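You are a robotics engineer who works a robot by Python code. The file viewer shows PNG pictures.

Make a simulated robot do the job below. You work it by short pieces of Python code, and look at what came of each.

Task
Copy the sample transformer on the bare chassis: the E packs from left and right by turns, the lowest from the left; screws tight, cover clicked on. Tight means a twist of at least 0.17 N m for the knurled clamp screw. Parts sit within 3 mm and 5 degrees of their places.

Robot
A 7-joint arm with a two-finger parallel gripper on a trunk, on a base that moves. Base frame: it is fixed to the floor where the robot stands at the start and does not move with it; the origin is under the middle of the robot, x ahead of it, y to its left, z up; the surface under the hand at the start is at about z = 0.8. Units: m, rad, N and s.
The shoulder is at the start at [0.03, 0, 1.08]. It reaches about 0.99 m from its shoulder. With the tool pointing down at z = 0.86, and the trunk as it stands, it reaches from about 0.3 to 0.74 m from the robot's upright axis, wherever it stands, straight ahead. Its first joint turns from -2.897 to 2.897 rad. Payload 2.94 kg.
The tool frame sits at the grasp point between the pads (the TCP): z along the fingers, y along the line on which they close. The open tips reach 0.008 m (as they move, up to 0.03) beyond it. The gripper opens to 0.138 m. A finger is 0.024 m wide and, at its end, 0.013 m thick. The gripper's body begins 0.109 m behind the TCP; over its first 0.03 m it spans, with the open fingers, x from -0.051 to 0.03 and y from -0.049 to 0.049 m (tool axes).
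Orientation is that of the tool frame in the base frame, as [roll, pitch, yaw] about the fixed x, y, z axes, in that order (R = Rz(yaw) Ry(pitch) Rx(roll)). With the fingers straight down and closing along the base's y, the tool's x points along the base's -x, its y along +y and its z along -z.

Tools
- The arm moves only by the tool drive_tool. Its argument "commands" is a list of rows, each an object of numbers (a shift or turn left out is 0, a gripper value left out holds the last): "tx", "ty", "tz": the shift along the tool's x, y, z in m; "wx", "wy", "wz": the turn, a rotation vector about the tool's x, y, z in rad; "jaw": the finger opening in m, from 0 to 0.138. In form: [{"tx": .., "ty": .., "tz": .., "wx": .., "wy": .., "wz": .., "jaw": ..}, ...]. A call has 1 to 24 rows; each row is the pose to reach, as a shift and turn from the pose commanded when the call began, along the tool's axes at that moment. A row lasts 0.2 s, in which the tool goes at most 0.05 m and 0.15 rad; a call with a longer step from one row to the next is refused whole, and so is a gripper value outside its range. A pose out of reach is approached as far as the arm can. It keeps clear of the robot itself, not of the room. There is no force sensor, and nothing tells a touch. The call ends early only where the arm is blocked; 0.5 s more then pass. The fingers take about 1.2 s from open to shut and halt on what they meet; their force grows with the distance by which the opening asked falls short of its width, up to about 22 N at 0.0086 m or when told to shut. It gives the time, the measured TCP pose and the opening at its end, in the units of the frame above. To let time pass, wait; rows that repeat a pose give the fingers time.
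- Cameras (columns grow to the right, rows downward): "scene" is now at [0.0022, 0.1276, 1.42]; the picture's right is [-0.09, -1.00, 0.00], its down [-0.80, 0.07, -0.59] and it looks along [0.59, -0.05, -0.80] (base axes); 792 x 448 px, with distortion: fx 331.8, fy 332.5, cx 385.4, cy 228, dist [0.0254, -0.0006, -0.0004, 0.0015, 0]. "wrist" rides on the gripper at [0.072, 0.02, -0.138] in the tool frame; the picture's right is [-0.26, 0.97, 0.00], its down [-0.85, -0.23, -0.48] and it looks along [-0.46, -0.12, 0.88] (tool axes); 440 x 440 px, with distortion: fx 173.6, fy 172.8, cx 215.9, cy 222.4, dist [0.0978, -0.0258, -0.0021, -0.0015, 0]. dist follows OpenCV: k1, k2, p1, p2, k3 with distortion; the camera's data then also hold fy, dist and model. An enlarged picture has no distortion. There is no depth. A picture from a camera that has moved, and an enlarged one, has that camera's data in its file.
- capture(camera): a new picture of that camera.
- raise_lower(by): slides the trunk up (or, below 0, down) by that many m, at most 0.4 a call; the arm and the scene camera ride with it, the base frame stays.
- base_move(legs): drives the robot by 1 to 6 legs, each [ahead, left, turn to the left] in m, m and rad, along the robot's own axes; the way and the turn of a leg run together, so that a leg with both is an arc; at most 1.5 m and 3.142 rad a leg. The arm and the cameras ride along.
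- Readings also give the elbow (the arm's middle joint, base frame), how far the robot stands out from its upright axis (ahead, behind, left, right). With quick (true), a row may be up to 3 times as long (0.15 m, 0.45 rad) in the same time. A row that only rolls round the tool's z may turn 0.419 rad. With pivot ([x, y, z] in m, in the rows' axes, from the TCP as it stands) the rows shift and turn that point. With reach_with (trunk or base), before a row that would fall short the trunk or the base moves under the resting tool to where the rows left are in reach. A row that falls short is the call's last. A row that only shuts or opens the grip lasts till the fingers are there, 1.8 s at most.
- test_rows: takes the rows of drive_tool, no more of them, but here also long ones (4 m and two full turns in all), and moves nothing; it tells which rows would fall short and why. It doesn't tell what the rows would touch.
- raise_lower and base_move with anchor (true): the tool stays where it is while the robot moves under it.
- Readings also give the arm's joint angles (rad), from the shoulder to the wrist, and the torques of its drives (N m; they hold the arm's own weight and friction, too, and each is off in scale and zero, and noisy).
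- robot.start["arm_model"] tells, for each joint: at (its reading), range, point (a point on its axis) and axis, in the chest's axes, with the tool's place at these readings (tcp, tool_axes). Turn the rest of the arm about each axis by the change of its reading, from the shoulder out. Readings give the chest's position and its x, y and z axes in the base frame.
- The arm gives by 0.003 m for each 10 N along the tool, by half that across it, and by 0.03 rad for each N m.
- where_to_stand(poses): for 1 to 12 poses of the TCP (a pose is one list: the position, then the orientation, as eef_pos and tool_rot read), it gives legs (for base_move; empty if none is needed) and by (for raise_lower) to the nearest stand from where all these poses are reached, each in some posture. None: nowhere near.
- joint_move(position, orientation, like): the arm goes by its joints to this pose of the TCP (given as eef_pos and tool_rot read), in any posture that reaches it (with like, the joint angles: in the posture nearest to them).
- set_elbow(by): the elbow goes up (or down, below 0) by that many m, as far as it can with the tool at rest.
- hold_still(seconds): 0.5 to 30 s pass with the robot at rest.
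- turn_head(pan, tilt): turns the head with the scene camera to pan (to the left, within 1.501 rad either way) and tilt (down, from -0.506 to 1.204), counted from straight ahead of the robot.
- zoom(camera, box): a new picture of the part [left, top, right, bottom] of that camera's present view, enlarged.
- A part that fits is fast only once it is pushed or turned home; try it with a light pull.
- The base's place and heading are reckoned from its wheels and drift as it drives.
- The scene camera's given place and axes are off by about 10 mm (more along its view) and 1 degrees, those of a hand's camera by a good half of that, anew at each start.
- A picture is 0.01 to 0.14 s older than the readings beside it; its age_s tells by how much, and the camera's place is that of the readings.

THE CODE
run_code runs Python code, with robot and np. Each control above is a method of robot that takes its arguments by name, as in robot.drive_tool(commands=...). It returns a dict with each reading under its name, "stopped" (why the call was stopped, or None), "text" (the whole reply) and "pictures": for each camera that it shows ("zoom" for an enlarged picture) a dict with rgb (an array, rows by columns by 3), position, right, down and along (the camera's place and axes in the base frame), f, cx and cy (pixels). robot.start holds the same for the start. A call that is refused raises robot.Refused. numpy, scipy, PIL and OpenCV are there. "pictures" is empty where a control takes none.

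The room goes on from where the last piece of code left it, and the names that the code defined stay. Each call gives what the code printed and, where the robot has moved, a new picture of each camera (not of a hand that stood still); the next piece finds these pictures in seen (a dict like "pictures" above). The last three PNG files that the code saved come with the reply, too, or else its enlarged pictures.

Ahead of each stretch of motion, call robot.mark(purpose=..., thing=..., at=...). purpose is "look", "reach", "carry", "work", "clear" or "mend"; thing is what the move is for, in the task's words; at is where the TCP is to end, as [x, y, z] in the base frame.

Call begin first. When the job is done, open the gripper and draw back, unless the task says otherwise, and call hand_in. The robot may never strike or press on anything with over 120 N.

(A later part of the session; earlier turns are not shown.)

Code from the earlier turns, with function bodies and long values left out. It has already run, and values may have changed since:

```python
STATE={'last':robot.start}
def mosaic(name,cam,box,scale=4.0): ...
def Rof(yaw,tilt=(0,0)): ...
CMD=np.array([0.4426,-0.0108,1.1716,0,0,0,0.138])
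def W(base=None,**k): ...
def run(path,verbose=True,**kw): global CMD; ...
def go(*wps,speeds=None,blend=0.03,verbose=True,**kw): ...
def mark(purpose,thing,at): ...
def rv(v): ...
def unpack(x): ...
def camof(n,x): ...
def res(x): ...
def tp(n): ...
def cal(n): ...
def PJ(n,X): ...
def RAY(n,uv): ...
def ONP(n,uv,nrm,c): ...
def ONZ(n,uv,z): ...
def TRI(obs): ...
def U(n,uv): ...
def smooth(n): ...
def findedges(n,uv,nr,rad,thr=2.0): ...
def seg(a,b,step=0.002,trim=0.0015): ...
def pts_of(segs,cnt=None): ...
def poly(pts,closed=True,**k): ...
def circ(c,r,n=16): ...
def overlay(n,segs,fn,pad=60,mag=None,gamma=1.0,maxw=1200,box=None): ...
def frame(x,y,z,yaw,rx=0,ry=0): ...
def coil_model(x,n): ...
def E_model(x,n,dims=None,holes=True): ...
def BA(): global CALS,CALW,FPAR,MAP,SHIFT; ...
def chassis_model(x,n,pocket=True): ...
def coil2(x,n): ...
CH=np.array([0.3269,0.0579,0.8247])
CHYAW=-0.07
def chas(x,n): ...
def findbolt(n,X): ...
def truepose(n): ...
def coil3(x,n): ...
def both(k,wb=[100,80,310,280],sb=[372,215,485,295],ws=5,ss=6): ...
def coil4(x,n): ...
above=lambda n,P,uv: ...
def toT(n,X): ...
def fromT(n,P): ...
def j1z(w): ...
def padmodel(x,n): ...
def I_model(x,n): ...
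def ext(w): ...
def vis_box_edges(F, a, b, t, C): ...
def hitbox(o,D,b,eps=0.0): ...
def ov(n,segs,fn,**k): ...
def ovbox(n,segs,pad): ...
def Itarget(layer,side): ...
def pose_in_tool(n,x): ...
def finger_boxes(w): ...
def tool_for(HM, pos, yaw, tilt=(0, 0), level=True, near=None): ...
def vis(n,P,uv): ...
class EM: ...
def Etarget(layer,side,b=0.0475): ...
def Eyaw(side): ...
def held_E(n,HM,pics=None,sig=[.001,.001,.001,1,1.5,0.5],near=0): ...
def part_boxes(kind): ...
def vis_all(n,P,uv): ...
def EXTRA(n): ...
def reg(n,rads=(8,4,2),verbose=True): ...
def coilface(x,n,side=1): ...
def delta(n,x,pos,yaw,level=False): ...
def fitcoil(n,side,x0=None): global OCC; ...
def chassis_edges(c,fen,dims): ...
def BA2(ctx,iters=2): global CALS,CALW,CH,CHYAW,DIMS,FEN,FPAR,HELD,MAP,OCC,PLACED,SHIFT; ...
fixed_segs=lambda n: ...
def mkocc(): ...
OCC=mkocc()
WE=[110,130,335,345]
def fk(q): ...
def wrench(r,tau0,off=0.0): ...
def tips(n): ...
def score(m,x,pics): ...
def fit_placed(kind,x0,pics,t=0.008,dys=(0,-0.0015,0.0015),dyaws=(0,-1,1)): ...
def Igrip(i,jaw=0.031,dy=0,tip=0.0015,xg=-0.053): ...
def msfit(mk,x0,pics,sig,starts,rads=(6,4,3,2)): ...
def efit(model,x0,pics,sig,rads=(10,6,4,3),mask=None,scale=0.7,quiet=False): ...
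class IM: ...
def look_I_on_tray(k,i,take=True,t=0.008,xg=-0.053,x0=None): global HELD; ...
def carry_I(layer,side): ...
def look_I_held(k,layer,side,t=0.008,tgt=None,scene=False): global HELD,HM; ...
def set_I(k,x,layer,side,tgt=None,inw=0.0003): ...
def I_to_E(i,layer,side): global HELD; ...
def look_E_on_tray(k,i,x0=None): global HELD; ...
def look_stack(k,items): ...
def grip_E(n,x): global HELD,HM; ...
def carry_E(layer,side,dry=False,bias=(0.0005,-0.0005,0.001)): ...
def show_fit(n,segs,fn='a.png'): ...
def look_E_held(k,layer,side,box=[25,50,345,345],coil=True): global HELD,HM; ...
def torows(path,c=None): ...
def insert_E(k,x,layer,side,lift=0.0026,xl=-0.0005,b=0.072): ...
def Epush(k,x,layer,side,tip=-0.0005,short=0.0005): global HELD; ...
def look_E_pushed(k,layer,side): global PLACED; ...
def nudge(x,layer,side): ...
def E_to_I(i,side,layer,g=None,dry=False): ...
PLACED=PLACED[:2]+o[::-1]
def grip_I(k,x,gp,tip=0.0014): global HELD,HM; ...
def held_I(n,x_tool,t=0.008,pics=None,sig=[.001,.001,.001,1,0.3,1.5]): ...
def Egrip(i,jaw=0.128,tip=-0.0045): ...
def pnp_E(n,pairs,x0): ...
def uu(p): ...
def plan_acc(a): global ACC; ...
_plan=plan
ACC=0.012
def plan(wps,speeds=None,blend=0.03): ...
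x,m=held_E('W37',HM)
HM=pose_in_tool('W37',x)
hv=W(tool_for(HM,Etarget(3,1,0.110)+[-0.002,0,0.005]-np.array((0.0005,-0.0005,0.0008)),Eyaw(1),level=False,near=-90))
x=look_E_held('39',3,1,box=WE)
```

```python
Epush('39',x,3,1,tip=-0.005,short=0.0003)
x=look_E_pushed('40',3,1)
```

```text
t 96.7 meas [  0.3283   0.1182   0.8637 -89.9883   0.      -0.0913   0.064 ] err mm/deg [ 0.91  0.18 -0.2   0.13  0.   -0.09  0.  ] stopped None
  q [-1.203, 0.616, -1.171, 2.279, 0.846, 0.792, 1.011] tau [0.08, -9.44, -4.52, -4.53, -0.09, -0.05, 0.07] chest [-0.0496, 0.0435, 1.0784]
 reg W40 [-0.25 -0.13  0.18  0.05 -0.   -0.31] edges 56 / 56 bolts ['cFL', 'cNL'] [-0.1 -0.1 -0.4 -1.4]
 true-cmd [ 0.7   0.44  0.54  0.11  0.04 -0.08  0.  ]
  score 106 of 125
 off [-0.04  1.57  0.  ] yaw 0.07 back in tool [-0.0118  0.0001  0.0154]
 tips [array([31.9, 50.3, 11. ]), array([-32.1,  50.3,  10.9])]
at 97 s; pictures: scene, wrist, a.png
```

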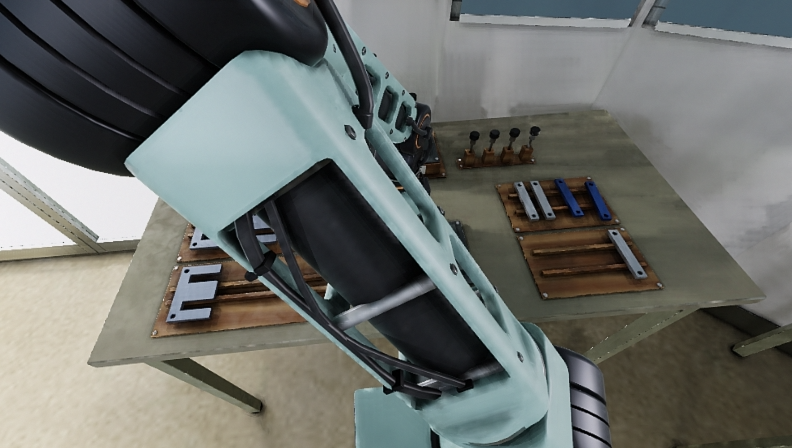

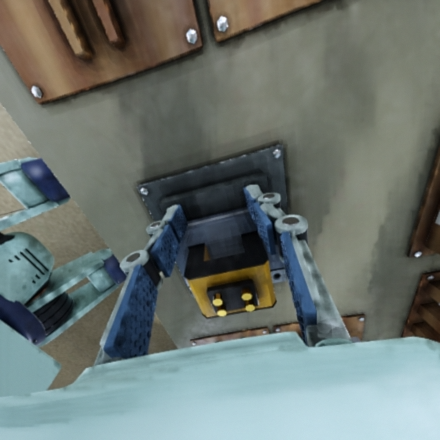

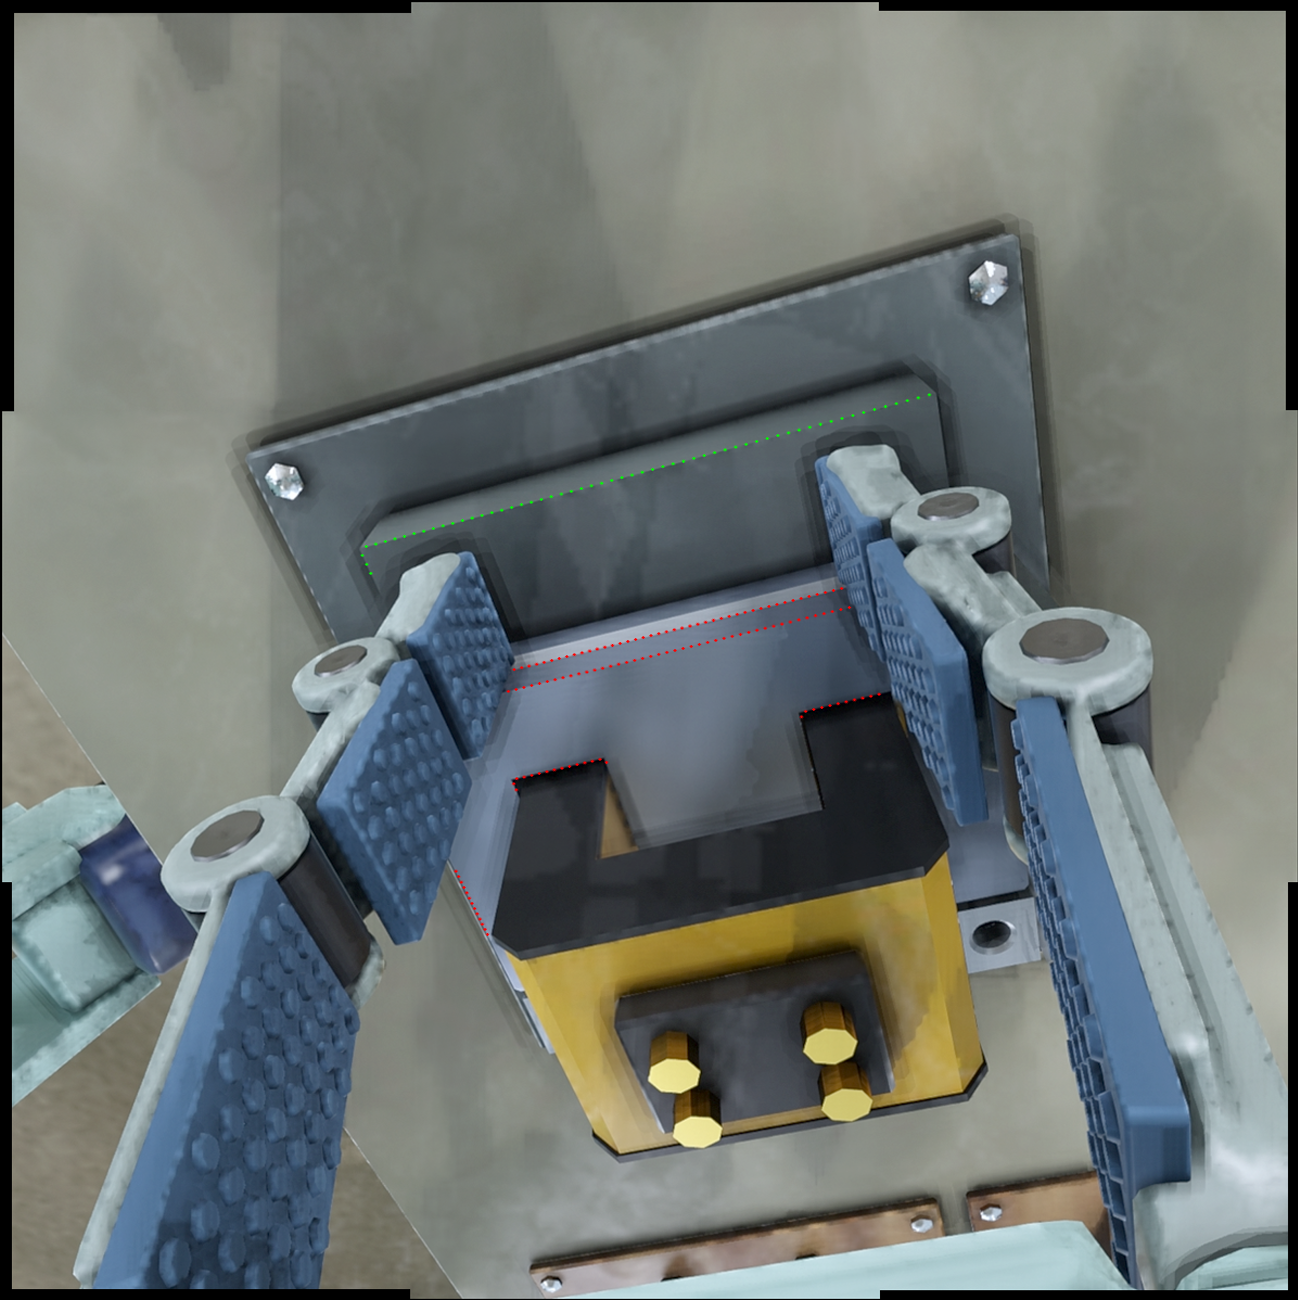

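```python
go(W(dy=-0.0017,dyaw=-0.07),speeds=0.003)
x=look_E_pushed('41',3,1)
```

```text
t 97.2 meas [  0.3276   0.1168   0.864  -89.9883   0.      -0.0913   0.064 ] err mm/deg [ 0.21  0.48  0.1   0.2   0.   -0.09  0.  ] stopped None
  q [-1.199, 0.616, -1.171, 2.281, 0.845, 0.791, 1.007] tau [0.08, -10.05, -4.86, -4.54, -0.12, -0.11, 0.04] chest [-0.0495, 0.0435, 1.0784]
 reg W41 [ 0.29 -0.84  0.18 -0.03 -0.1  -0.27] edges 52 / 52 bolts ['cFL', 'cNL'] [-0.1 -0.1 -0.3 -1.4]
 true-cmd [ 0.49  0.48  0.85  0.18  0.02 -0.08  0.  ]
  score 101 of 120
 off [-1.04 -0.22  0.  ] yaw 0.04 back in tool [-0.0119 -0.0007  0.0157]
 tips [array([31.7, 48.7, 11.3]), array([-32.3,  48.7,  11.2])]
at 97 s; pictures: scene, wrist, a.png
```

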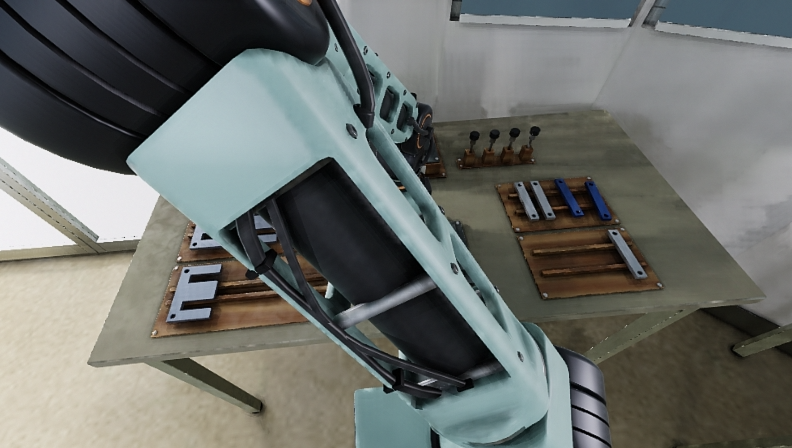

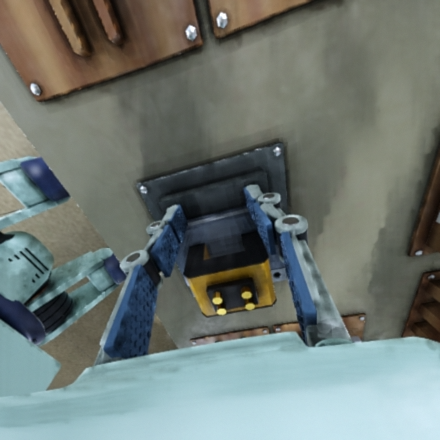

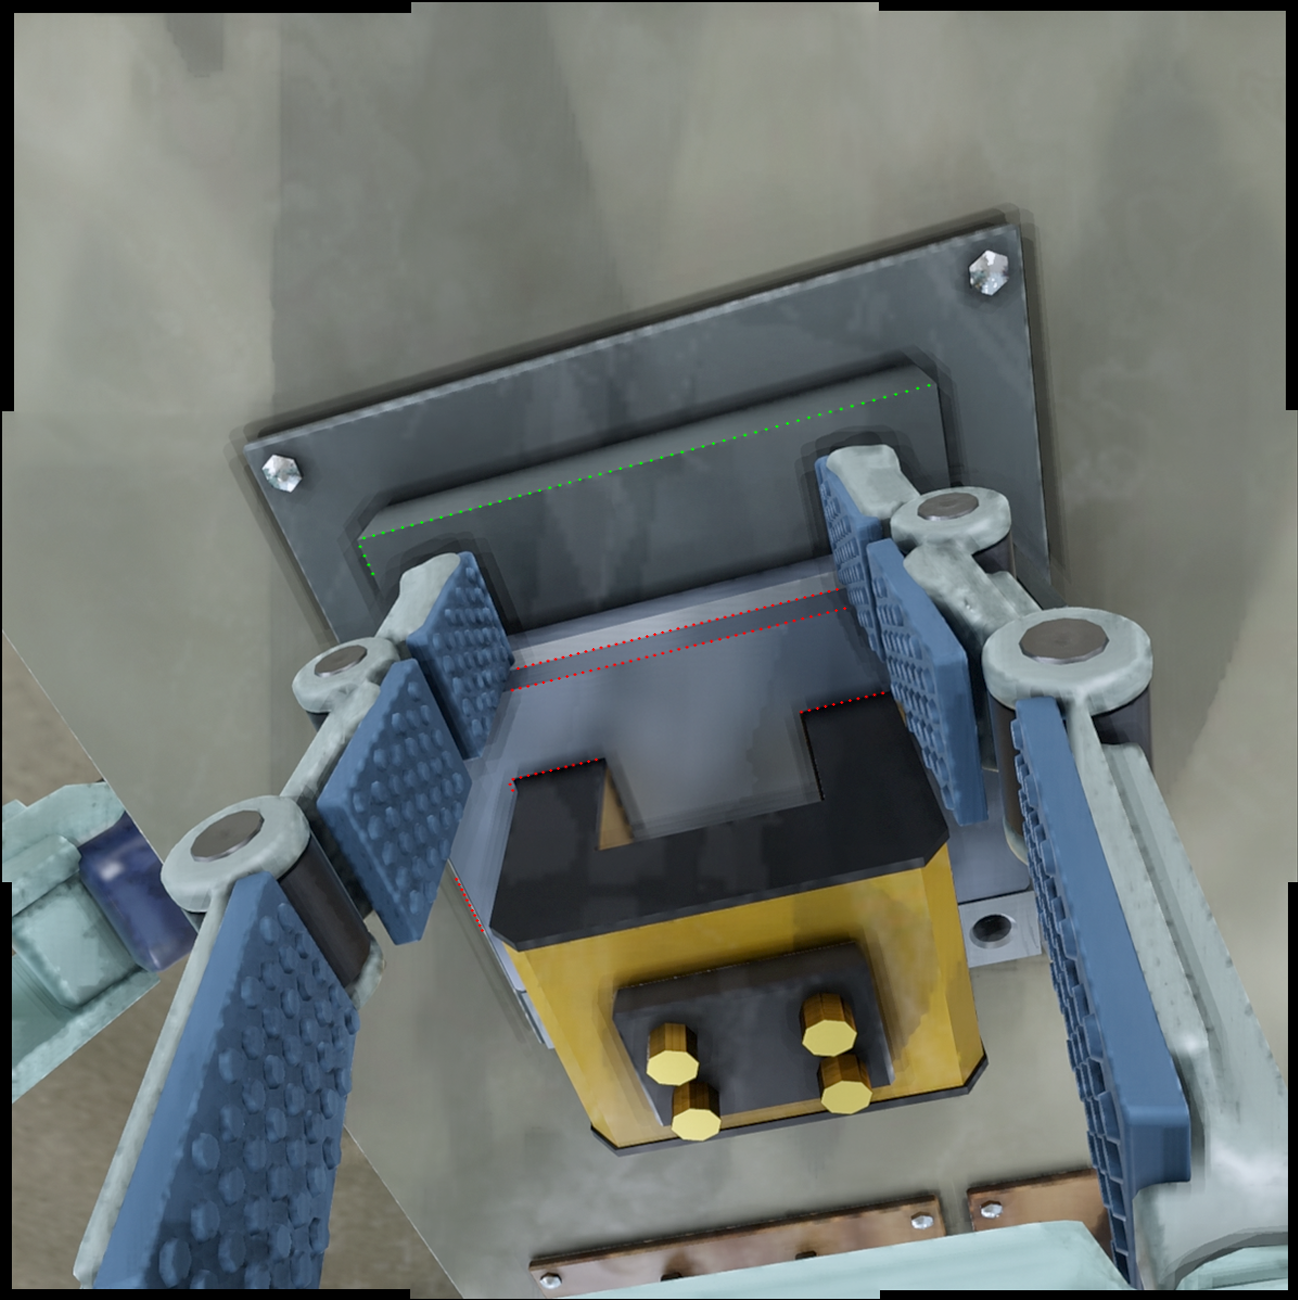

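```python
x[0]=CH[0];PLACED.append(('E',x));LAYERS=3
BI=np.array([-0.0004,-0.0006,0.0011,0,0,0,0])
E_to_I(3,1,4)
x,gp=look_I_on_tray('42',3)
o=look_stack('42',[('E',3,1),('I',3,-1)])
```

```text
t 101.6 meas [ 0.2256 -0.3488  0.8474 -0.0339 -0.0339  0.1719  0.0315] err mm/deg [ 0.28 -2.04  0.73 -0.01 -0.03  0.17  0.5 ] stopped None
  q [0.447, 0.665, -0.719, 1.918, 0.604, 0.789, -1.501] tau [-0.8, -15.36, -3.76, -5.76, 0.08, -0.03, 0.07] chest [-0.0491, 0.0434, 1.0786]
 reg W42 [ 0.19 -0.13  0.49 -0.07 -0.32 -0.26] edges 0 / 0 bolts ['i4', 'i6', 'i7'] [-0.2  0.3 -0.1  0.3  0.2 -0.3]
 true-cmd [ 0.22 -1.08  2.6  -0.12 -0.03  0.16  0.5 ]
  fit [('W42', 246, 219, 0.15)]
 grip point in tool mm [ 0.65  0.4  31.83] tips above underside 2.63 yaw 0.16 vs map [-0.12 -0.07  0.36]
 reg S42 [ 0.09  0.11  0.08  0.03 -0.03 -0.06] edges 230 / 251 bolts ['cFL', 'cFR', 'cNL', 'cNR'] [ 0.1 -0.1  0.   0.3  0.1  0.1 -0.2  0.5]
  score 187 of 238
  E 3 [-0.14 -0.11  0.  ] -0.0
  score 146 of 178
  I 3 [ 0.62 -0.2   0.  ] -0.09
at 102 s; pictures: scene, wrist, a.png, b.png
```

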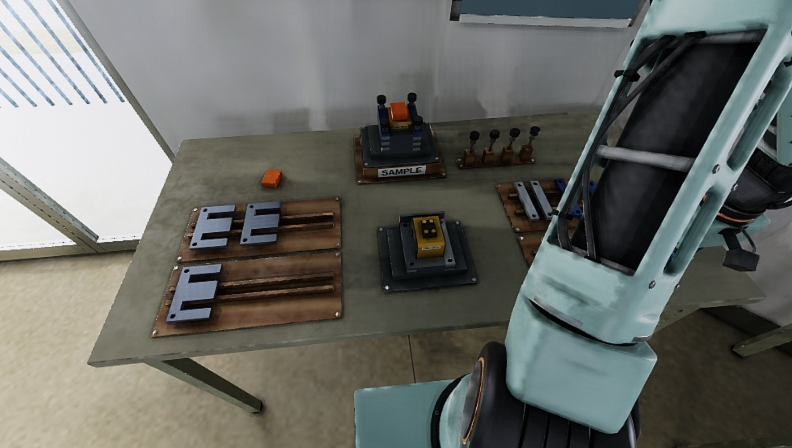

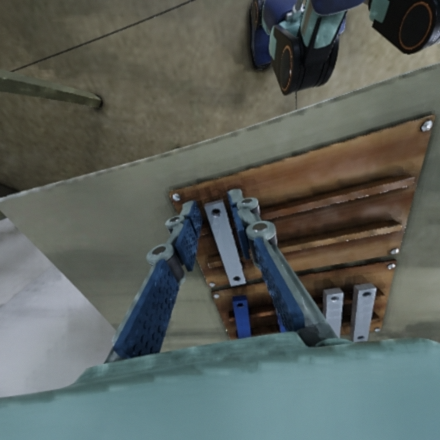

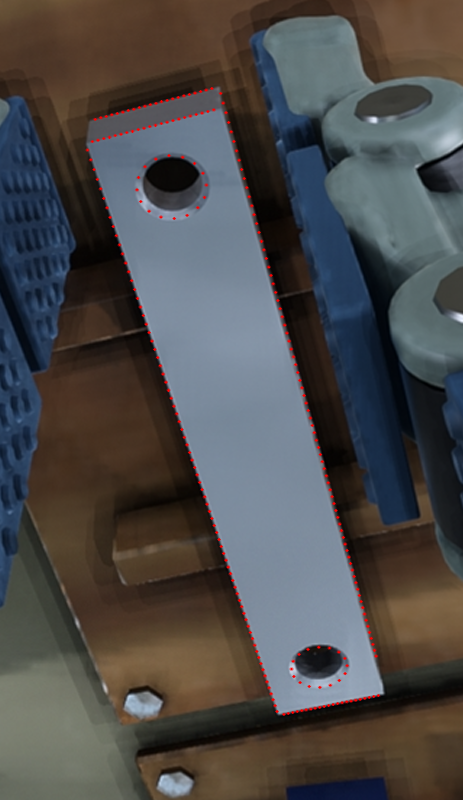

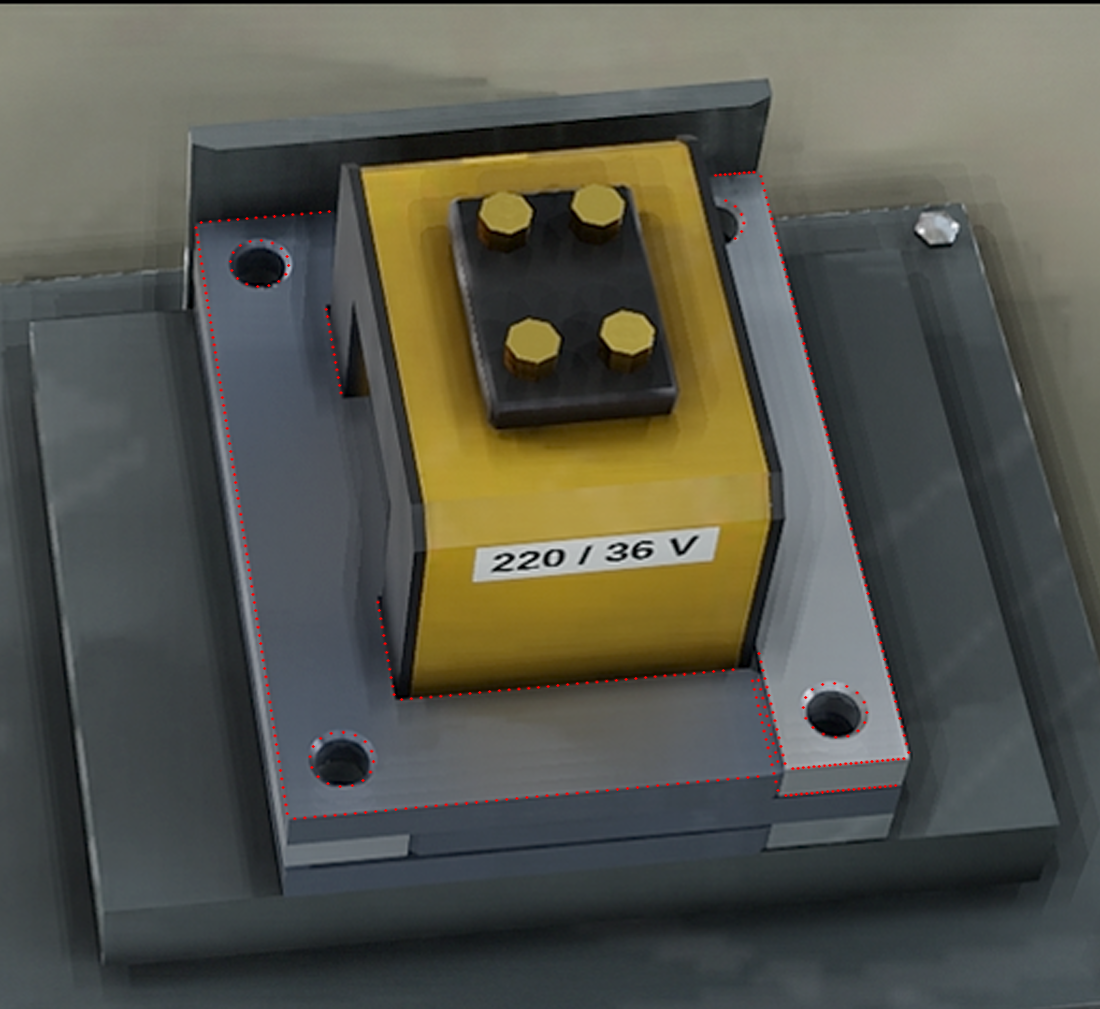

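```python
PLACED=PLACED[:4]+o[::-1]
def carry_I(layer,side):
    t1=tool_for(HM,Itarget(layer,side),CHYAW,level=False);hv=W(t1,dx=-0.003,dy=side*0.004,dz=0.004)
    mark('carry','I bar %d'%layer,t1)
    if side>0:
        wps=[W(dz=0.03),W(hv,dx=-0.006,y=-0.05,z=0.955),W(hv,dx=-0.005,dy=0.014,z=0.957),W(hv,dx=-0.002,dy=0.006,dz=0.02),hv];sp=[0.018,0.04,0.035,0.025,0.014];bl=[0.015,0.05,0.02,0.01]
    else:
        wps=[W(dz=0.03),W(hv,y=-0.05,dx=-0.005,z=max(0.885,hv[2]+0.012)),hv];sp=[0.018,0.04,0.02];bl=[0.015,0.05]
    go(*wps,speeds=sp,blend=bl)
grip_I('42',x,gp,tip=0.0012)
carry_I(4,1)
WIP=[85,120,360,320]
x=look_I_held('43',4,1);print(HM[:3,3])
```

```text
t 102.9 meas [ 0.2253 -0.3472  0.8453 -0.0339 -0.0339  0.1146  0.0192] err mm/deg [ 0.63 -0.84  0.06 -0.01 -0.03  0.11 14.2 ] stopped None
  q [0.447, 0.667, -0.716, 1.922, 0.607, 0.782, -1.504] tau [-0.52, -15.83, -3.79, -5.81, 0.09, -0.02, 0.05] chest [-0.0491, 0.0435, 1.0786]
t 107.4 meas [ 0.2727  0.1004  0.883  -0.0339 -0.0338  0.2865  0.0192] err mm/deg [ 0.46  0.73 -0.28  0.   -0.03  0.29 14.2 ] stopped None
  q [-0.981, 0.188, -0.834, 2.442, 0.25, 0.592, -0.051] tau [-0.99, -7.77, -1.06, -6.03, 0.0, 0.01, 0.08] chest [-0.049, 0.0435, 1.0787]
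 reg W43 [-0.23 -0.56  0.3  -0.96  0.48 -0.14] edges 101 / 107 bolts ['cNL', 'cNR', 'eFR2', 'eNR'] [ 1.4 -0.7 -0.5 -0.2 -0.7 -0.4 -0.1 -0.4]
 true-cmd [ 0.48  0.67  0.96 -0.09 -0.12  0.3  14.2 ]
  fit [('W43', 141, 123, 0.28)]
 off [-3.38  4.04  5.29] yaw -0.22 tilt [-0.06  0.26]
[-0.0522 -0.0005  0.0216]
at 107 s; pictures: scene, wrist, a.png
```

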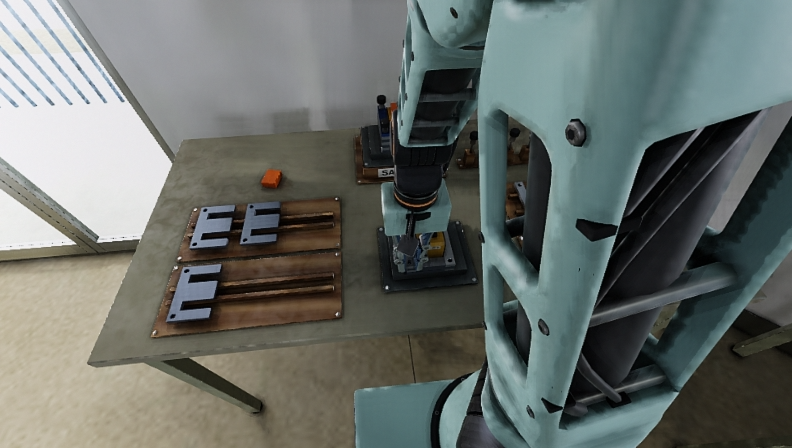

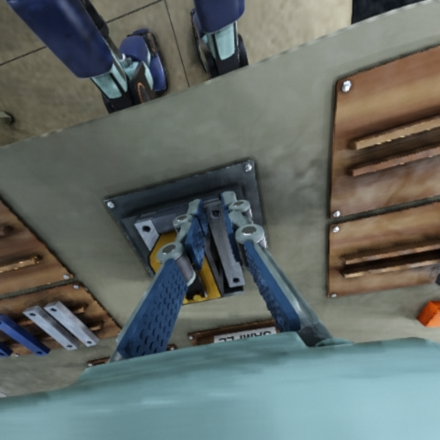

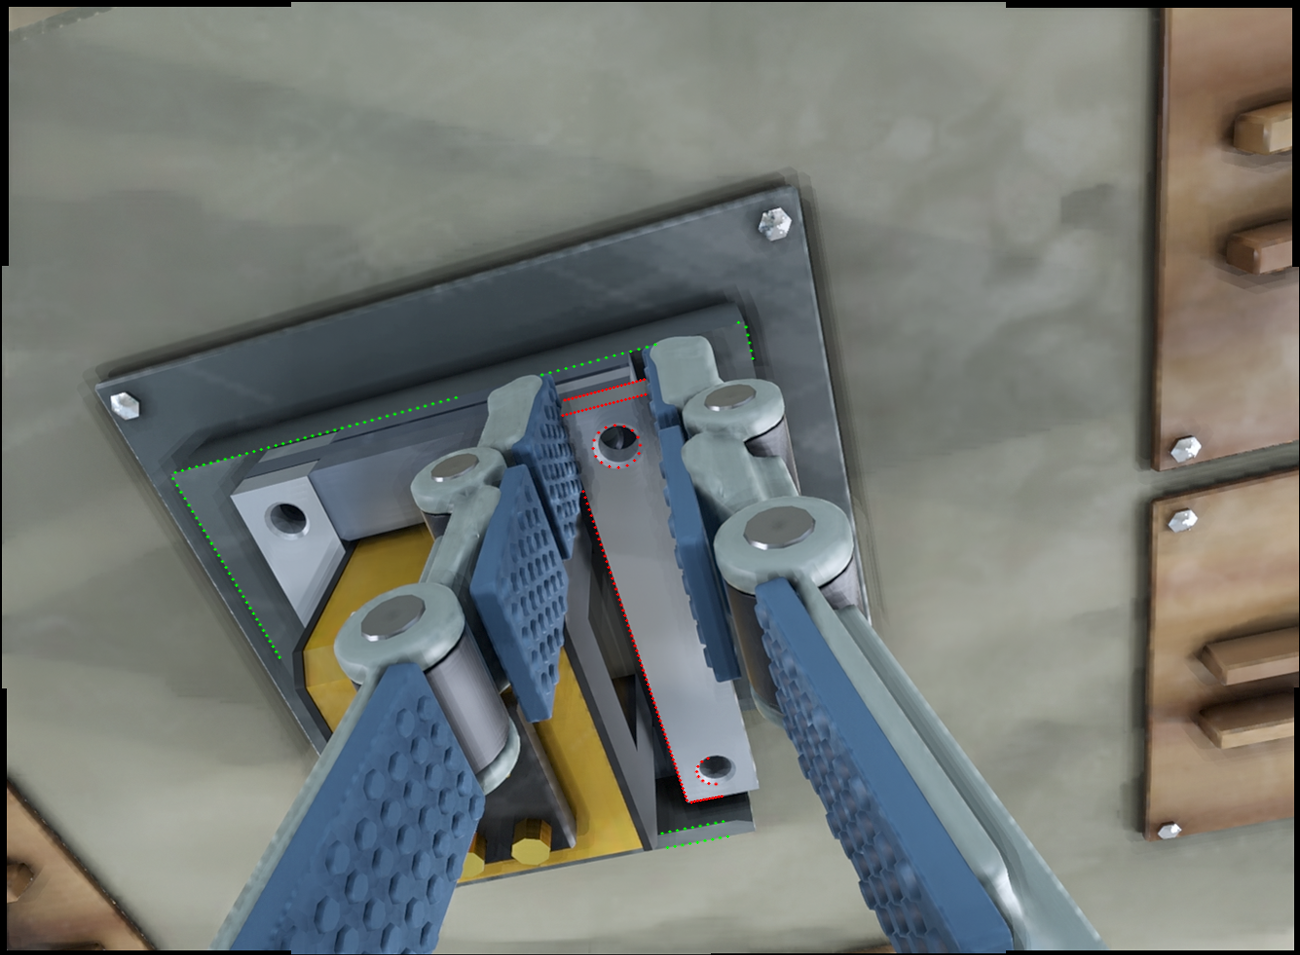

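```python
set_I('43',x,4,1,tgt=Itarget(4,1)+[-0.0003,0,0],inw=0.0007)
x=look_I_held('44',4,1)
```

```text
t 108.5 meas [ 0.2763  0.095   0.8786 -0.0339 -0.0339  0.1719  0.0192] err mm/deg [ 1.09  0.31  0.88 -0.21 -0.03  0.17 14.2 ] stopped None
  q [-0.944, 0.213, -0.819, 2.44, 0.283, 0.576, -0.099] tau [-0.92, -7.82, -1.37, -5.56, 0.0, 0.03, 0.08] chest [-0.0491, 0.0435, 1.0788]
 reg W44 [-0.42 -0.87  0.07 -0.93  0.51 -0.47] edges 102 / 123 bolts ['cNL', 'cNR', 'eFR2', 'eNR'] [ 0.4 -0.3 -0.6 -0.3 -0.9 -0.6 -0.1 -0.1]
 true-cmd [ 0.64  0.91  1.17 -0.27 -0.13  0.18 14.2 ]
  fit [('W44', 106, 83, 0.21)]
 off [-0.35 -0.71  0.34] yaw -0.22 tilt [-0.01  0.21]
at 108 s; pictures: scene, wrist, a.png
```

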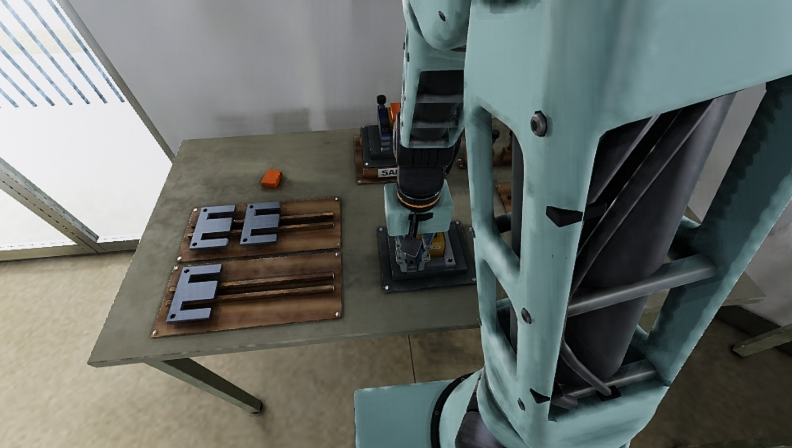

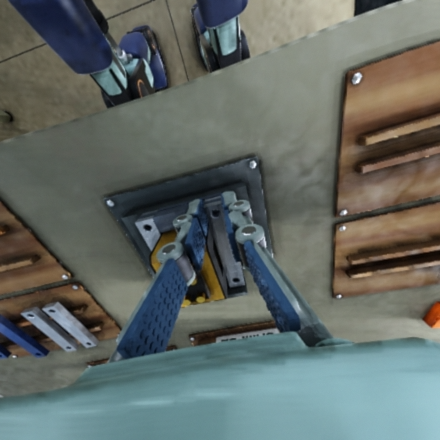

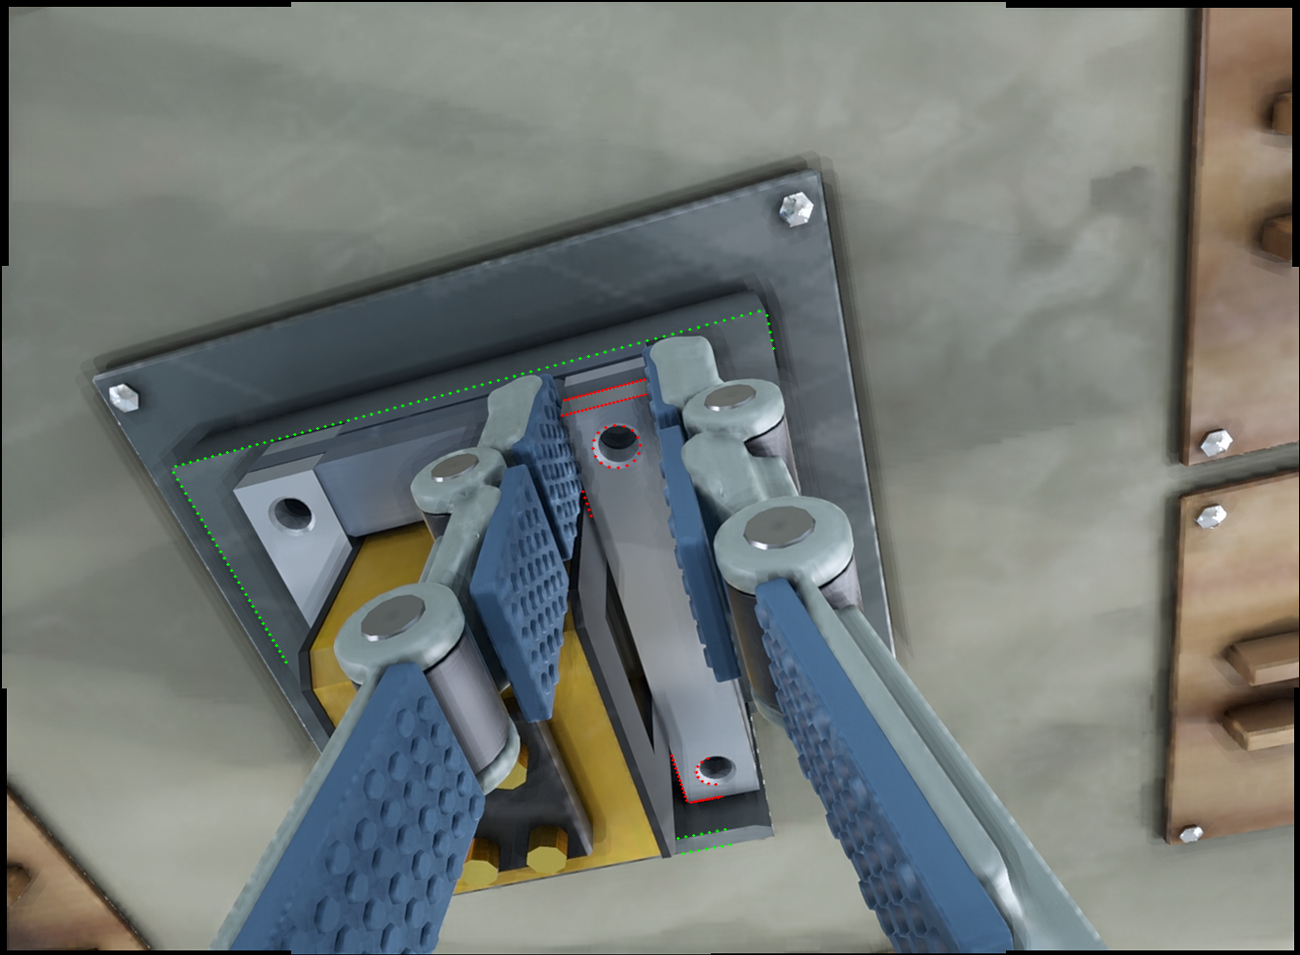

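```python
PLACED.append(('I',np.array([x[0],x[1],Itarget(4,1)[2],x[3],0,0])))
BE=np.array([0.0006,0.0,0.0,0,0,0,0])
I_to_E(1,4,1)
x,gp=look_E_on_tray('45',1)
look_stack('45',[('I',4,1)]);
```

```text
t 112.8 meas [  0.4369   0.4342   0.8299 -90.0457  -0.2865   0.0342   0.1272] err mm/deg [-0.9  -0.9  -0.6   0.02 -0.29  0.03 -0.8 ] stopped None
  q [-1.148, 1.028, -0.777, 1.325, 0.74, 1.087, 1.847] tau [-0.55, -21.86, -5.38, -6.2, 0.11, -0.04, 0.0] chest [-0.0488, 0.044, 1.0787]
 reg W45 [0. 0. 0. 0. 0. 0.] edges 0 / 0 bolts [] []
 true-cmd [-0.07 -0.47 -0.02  0.01 -0.27  0.03 -0.8 ]
  fit [('W45', 478, 454, 0.14)]
 back in tool mm [15.43  0.78 13.79] tips above underside -4.13 yaw 0.02 vs map [ 0.1  -0.11 -0.22]
 reg S45 [ 0.13  0.06  0.08 -0.07 -0.02  0.03] edges 237 / 255 bolts ['cFL', 'cFR', 'cNR'] [-0.1 -0.1  0.   0.1  0.3  0.4]
  score 219 of 248
  I 4 [-0.16 -0.11  0.  ] -0.27
at 113 s; pictures: scene, wrist, a.png, b.png
```

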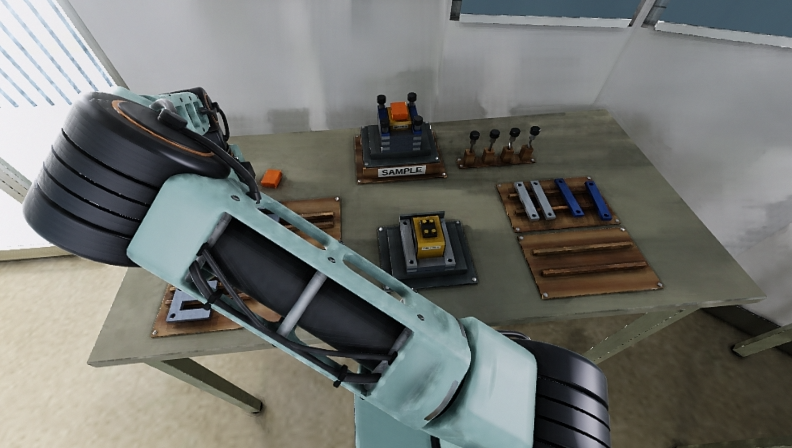

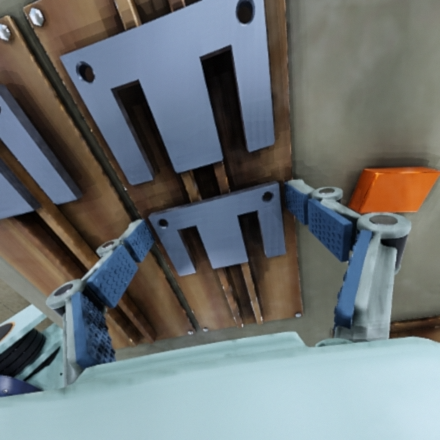

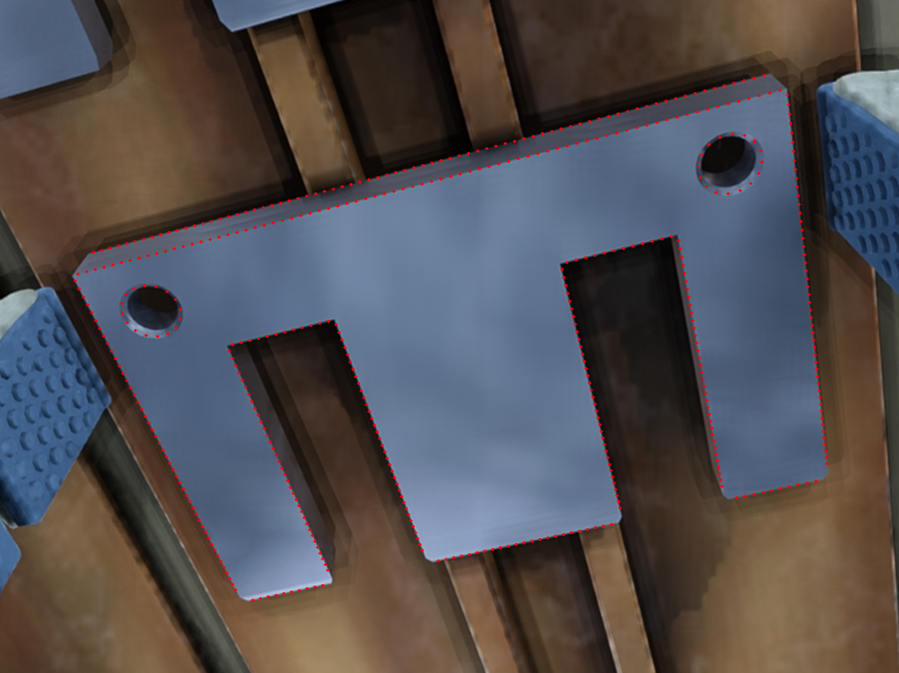

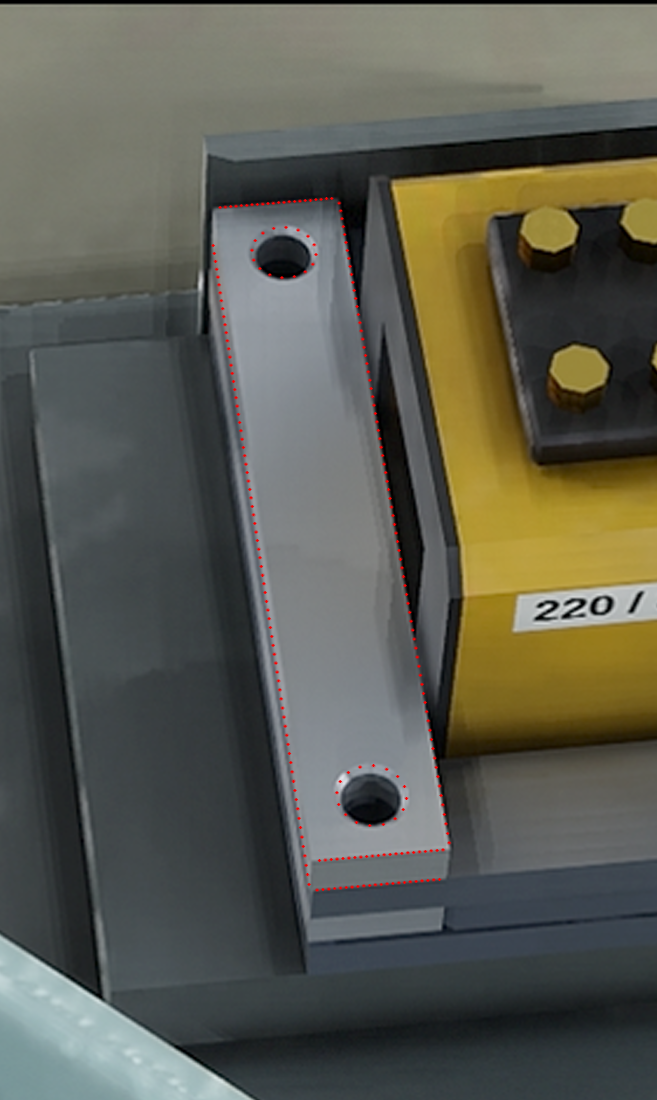

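```python
def clearance(path,pts_tool,boxes):
    best=(9,None)
    P=np.vstack([CMD[None],path]);dense=np.vstack([P[i]+(P[i+1]-P[i])*t for i in range(len(P)-1) for t in(0,.33,.66)])
    for j,v in enumerate(dense):
        X=v[:3]+pts_tool@Rof(v[3],v[4:6]).T
        for k,b in enumerate(boxes):
            lo=np.array([a[0] for a in b]);hi=np.array([a[1] for a in b]);d=np.linalg.norm(np.maximum(np.maximum(lo-X,X-hi),0),axis=1).min()
            if d<best[0]: best=(round(d,4),j/3,k)
    return best
def E_pts():
    P,_,_=pts_of(EM(False)(np.zeros(6),'W45'));P=P[np.abs(P[:,2])<1e-6][::3]+[0,0,-0.008];P=P@HM[:3,:3].T+HM[:3,3]
    f=[[a,s*b,c] for a in(-0.013,0.013) for s in(1,-1) for b,c in((0.057,0.018),(0.07,0.018),(0.08,-0.02))]
    return np.vstack([P,f])
SAMPLE=[([0.55,0.745],[-0.04,0.195],[0.8,0.81]),([0.565,0.73],[-0.02,0.175],[0.8,0.868]),([0.585,0.71],[0.025,0.13],[0.8,0.955])]
def STACKBOX(nl): return ([CH[0]-0.057,CH[0]+0.057],[CH[1]-0.0475,CH[1]+0.0475],[0.8,CH[2]+0.008*nl])
def carry_E(layer,side,dry=False,bias=(0.0005,-0.0005,0.0008),lift=0.005):
    hv=W(tool_for(HM,Etarget(layer,side,0.110)+[-0.002,0,lift]-np.array(bias),Eyaw(side),level=False,near=-90*side))
    if side>0:
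        wps=[W(dz=0.03),W(hv,y=max(hv[1]+0.06,0.22),z=max(hv[2]+0.008,CMD[2]+0.035)),W(hv,dy=0.024,dz=0.001),hv];sp=[0.014,0.033,0.02,0.014];bl=[0.015,0.03,0.01]
    else:
        wps=[W(dz=0.03,dyaw=2),W(hv,x=0.455,y=0.23,z=0.897,yaw=-42),W(hv,x=0.455,y=-0.03,z=0.902,yaw=42),W(hv,dx=0.01,dy=-0.035,z=max(hv[2]+0.004,0.892),yaw=88),W(hv,dy=-0.02,dz=0.001),hv];sp=[0.014,0.035,0.035,0.03,0.015,0.012];bl=[0.015,0.05,0.05,0.012,0.006]
    p=plan(wps,sp,bl);idx=np.unique(np.linspace(0,len(p)-1,min(24,len(p))).round().astype(int));txt=robot.test_rows(commands=torows(p[idx]))['text']
    cl=clearance(p[:-4],E_pts(),OCC+SAMPLE+[STACKBOX(layer-1)]);print(len(p),txt,cl)
    if dry or 'every row' not in txt: return p
    mark('carry','E pack %d'%layer,tool_for(HM,Etarget(layer,side,0.077),Eyaw(side),level=False,near=-90*side))
    run(p)
    if STATE['last']['gripper_width']<0.11: raise RuntimeError('E lost')
grip_E('W45',x)
p=carry_E(4,-1,dry=True);print(np.round(p[:,:4],3))
```

```text
t 113.6 meas [  0.4373   0.4342   0.8303 -90.0454  -0.2293  -0.0911   0.114 ] err mm/deg [-0.5  -0.9  -0.2   0.02 -0.23 -0.09 19.  ] stopped None
  q [-1.15, 1.028, -0.777, 1.326, 0.74, 1.084, 1.847] tau [-1.06, -21.17, -5.03, -5.68, 0.12, 0.32, 0.04] chest [-0.0488, 0.0439, 1.0787]
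28 every row is in reach (np.float64(0.0065), 21.666666666666668, 0)
[[  0.438   0.435   0.837 -89.623]
 [  0.438   0.434   0.852 -88.483]
 [  0.44    0.415   0.864 -83.508]
 [  0.442   0.382   0.87  -76.111]
 [  0.445   0.348   0.876 -68.404]
 [  0.448   0.313   0.882 -60.697]
 [  0.451   0.279   0.888 -52.99 ]
 [  0.453   0.245   0.893 -44.89 ]
 [  0.454   0.216   0.896 -36.703]
 [  0.455   0.188   0.898 -28.515]
 [  0.455   0.163   0.898 -20.328]
 [  0.455   0.138   0.899 -12.14 ]
 [  0.455   0.112   0.899  -3.953]
 [  0.455   0.087   0.9     4.235]
 [  0.455   0.062   0.9    12.422]
 [  0.455   0.036   0.901  20.61 ]
 [  0.455   0.011   0.901  28.797]
 [  0.45   -0.01    0.901  36.985]
 [  0.439  -0.027   0.901  45.172]
 [  0.424  -0.039   0.899  53.36 ]
 [  0.404  -0.048   0.898  61.547]
 [  0.383  -0.055   0.896  69.735]
 [  0.362  -0.062   0.894  77.922]
 [  0.341  -0.069   0.892  85.772]
 [  0.331  -0.064   0.879  89.024]
 [  0.326  -0.055   0.869  89.891]
 [  0.326  -0.043   0.867  89.963]
 [  0.326  -0.036   0.867  89.963]]
at 114 s; pictures: scene, wrist
```

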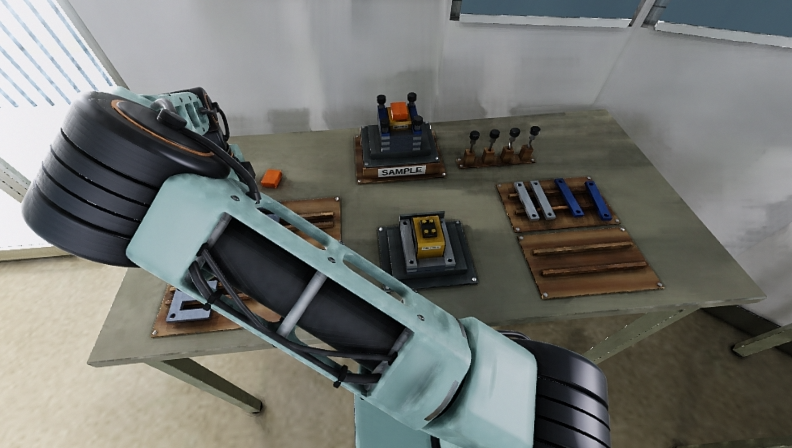

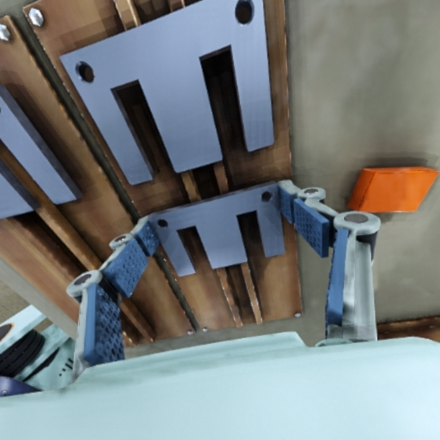

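```python
def carry_E(layer,side,dry=False,bias=(0.0005,-0.0005,0.0008),lift=0.005):
    hv=W(tool_for(HM,Etarget(layer,side,0.110)+[-0.002,0,lift]-np.array(bias),Eyaw(side),level=False,near=-90*side))
    if side>0:
        wps=[W(dz=0.03),W(hv,y=max(hv[1]+0.06,0.22),z=max(hv[2]+0.008,CMD[2]+0.035)),W(hv,dy=0.024,dz=0.001),hv];sp=[0.014,0.033,0.02,0.014];bl=[0.015,0.03,0.01]
    else:
        wps=[W(dz=0.03,dyaw=2),W(hv,x=0.455,y=0.23,z=0.897,yaw=-42),W(hv,x=0.455,y=-0.055,z=0.902,yaw=50),W(hv,dx=0.004,dy=-0.048,z=max(hv[2]+0.004,0.885),yaw=88),W(hv,dy=-0.02,dz=0.001),hv];sp=[0.014,0.035,0.035,0.03,0.015,0.012];bl=[0.015,0.05,0.05,0.015,0.006]
    p=plan(wps,sp,bl);idx=np.unique(np.linspace(0,len(p)-1,min(24,len(p))).round().astype(int));txt=robot.test_rows(commands=torows(p[idx]))['text']
    cl=clearance(p[:-4],E_pts(),OCC+SAMPLE+[STACKBOX(layer-1)]);print(len(p),txt,cl)
    if dry or 'every row' not in txt or cl[0]<0.011: print('not run');return None
    mark('carry','E pack %d'%layer,tool_for(HM,Etarget(layer,side,0.077),Eyaw(side),level=False,near=-90*side))
    run(p)
    if STATE['last']['gripper_width']<0.11: raise RuntimeError('E lost')
    return True
if carry_E(4,-1): x=look_E_held('46',4,-1,box=[90,30,420,345])
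```

```text
29 every row is in reach (np.float64(0.0162), 22.0, 2)
t 120.4 meas [ 0.3252 -0.0381  0.8667 89.9312  0.172   0.091   0.114 ] err mm/deg [-0.53 -1.63 -0.32 -0.03  0.17  0.09 19.  ] stopped None
  q [0.017, 0.297, -0.236, 2.279, 0.126, 0.578, -1.918] tau [-0.02, -13.07, -0.47, -6.94, 0.15, 0.16, 0.03] chest [-0.0493, 0.0445, 1.0792]
 reg W46 [ 0.43  0.53  0.07 -0.23 -0.36  0.22] edges 70 / 78 bolts ['cNL', 'i3', 'i5'] [-0.8  0.1 -0.2  0.  -0.2  0.1]
 true-cmd [-0.59 -0.28  0.65 -0.08  0.1   0.12 19.  ]
  fit [('W46', 446, 416, 0.15)]
 off [ -3.03 -62.23   4.51] yaw 0.15 tilt [-0.14 -0.24]
  fit [('W46', 104, 95, 0.33)]
 coil face centre [ -0.18 -27.76 -16.2 ] yaw 0.09
at 120 s; pictures: scene, wrist, a.png
```

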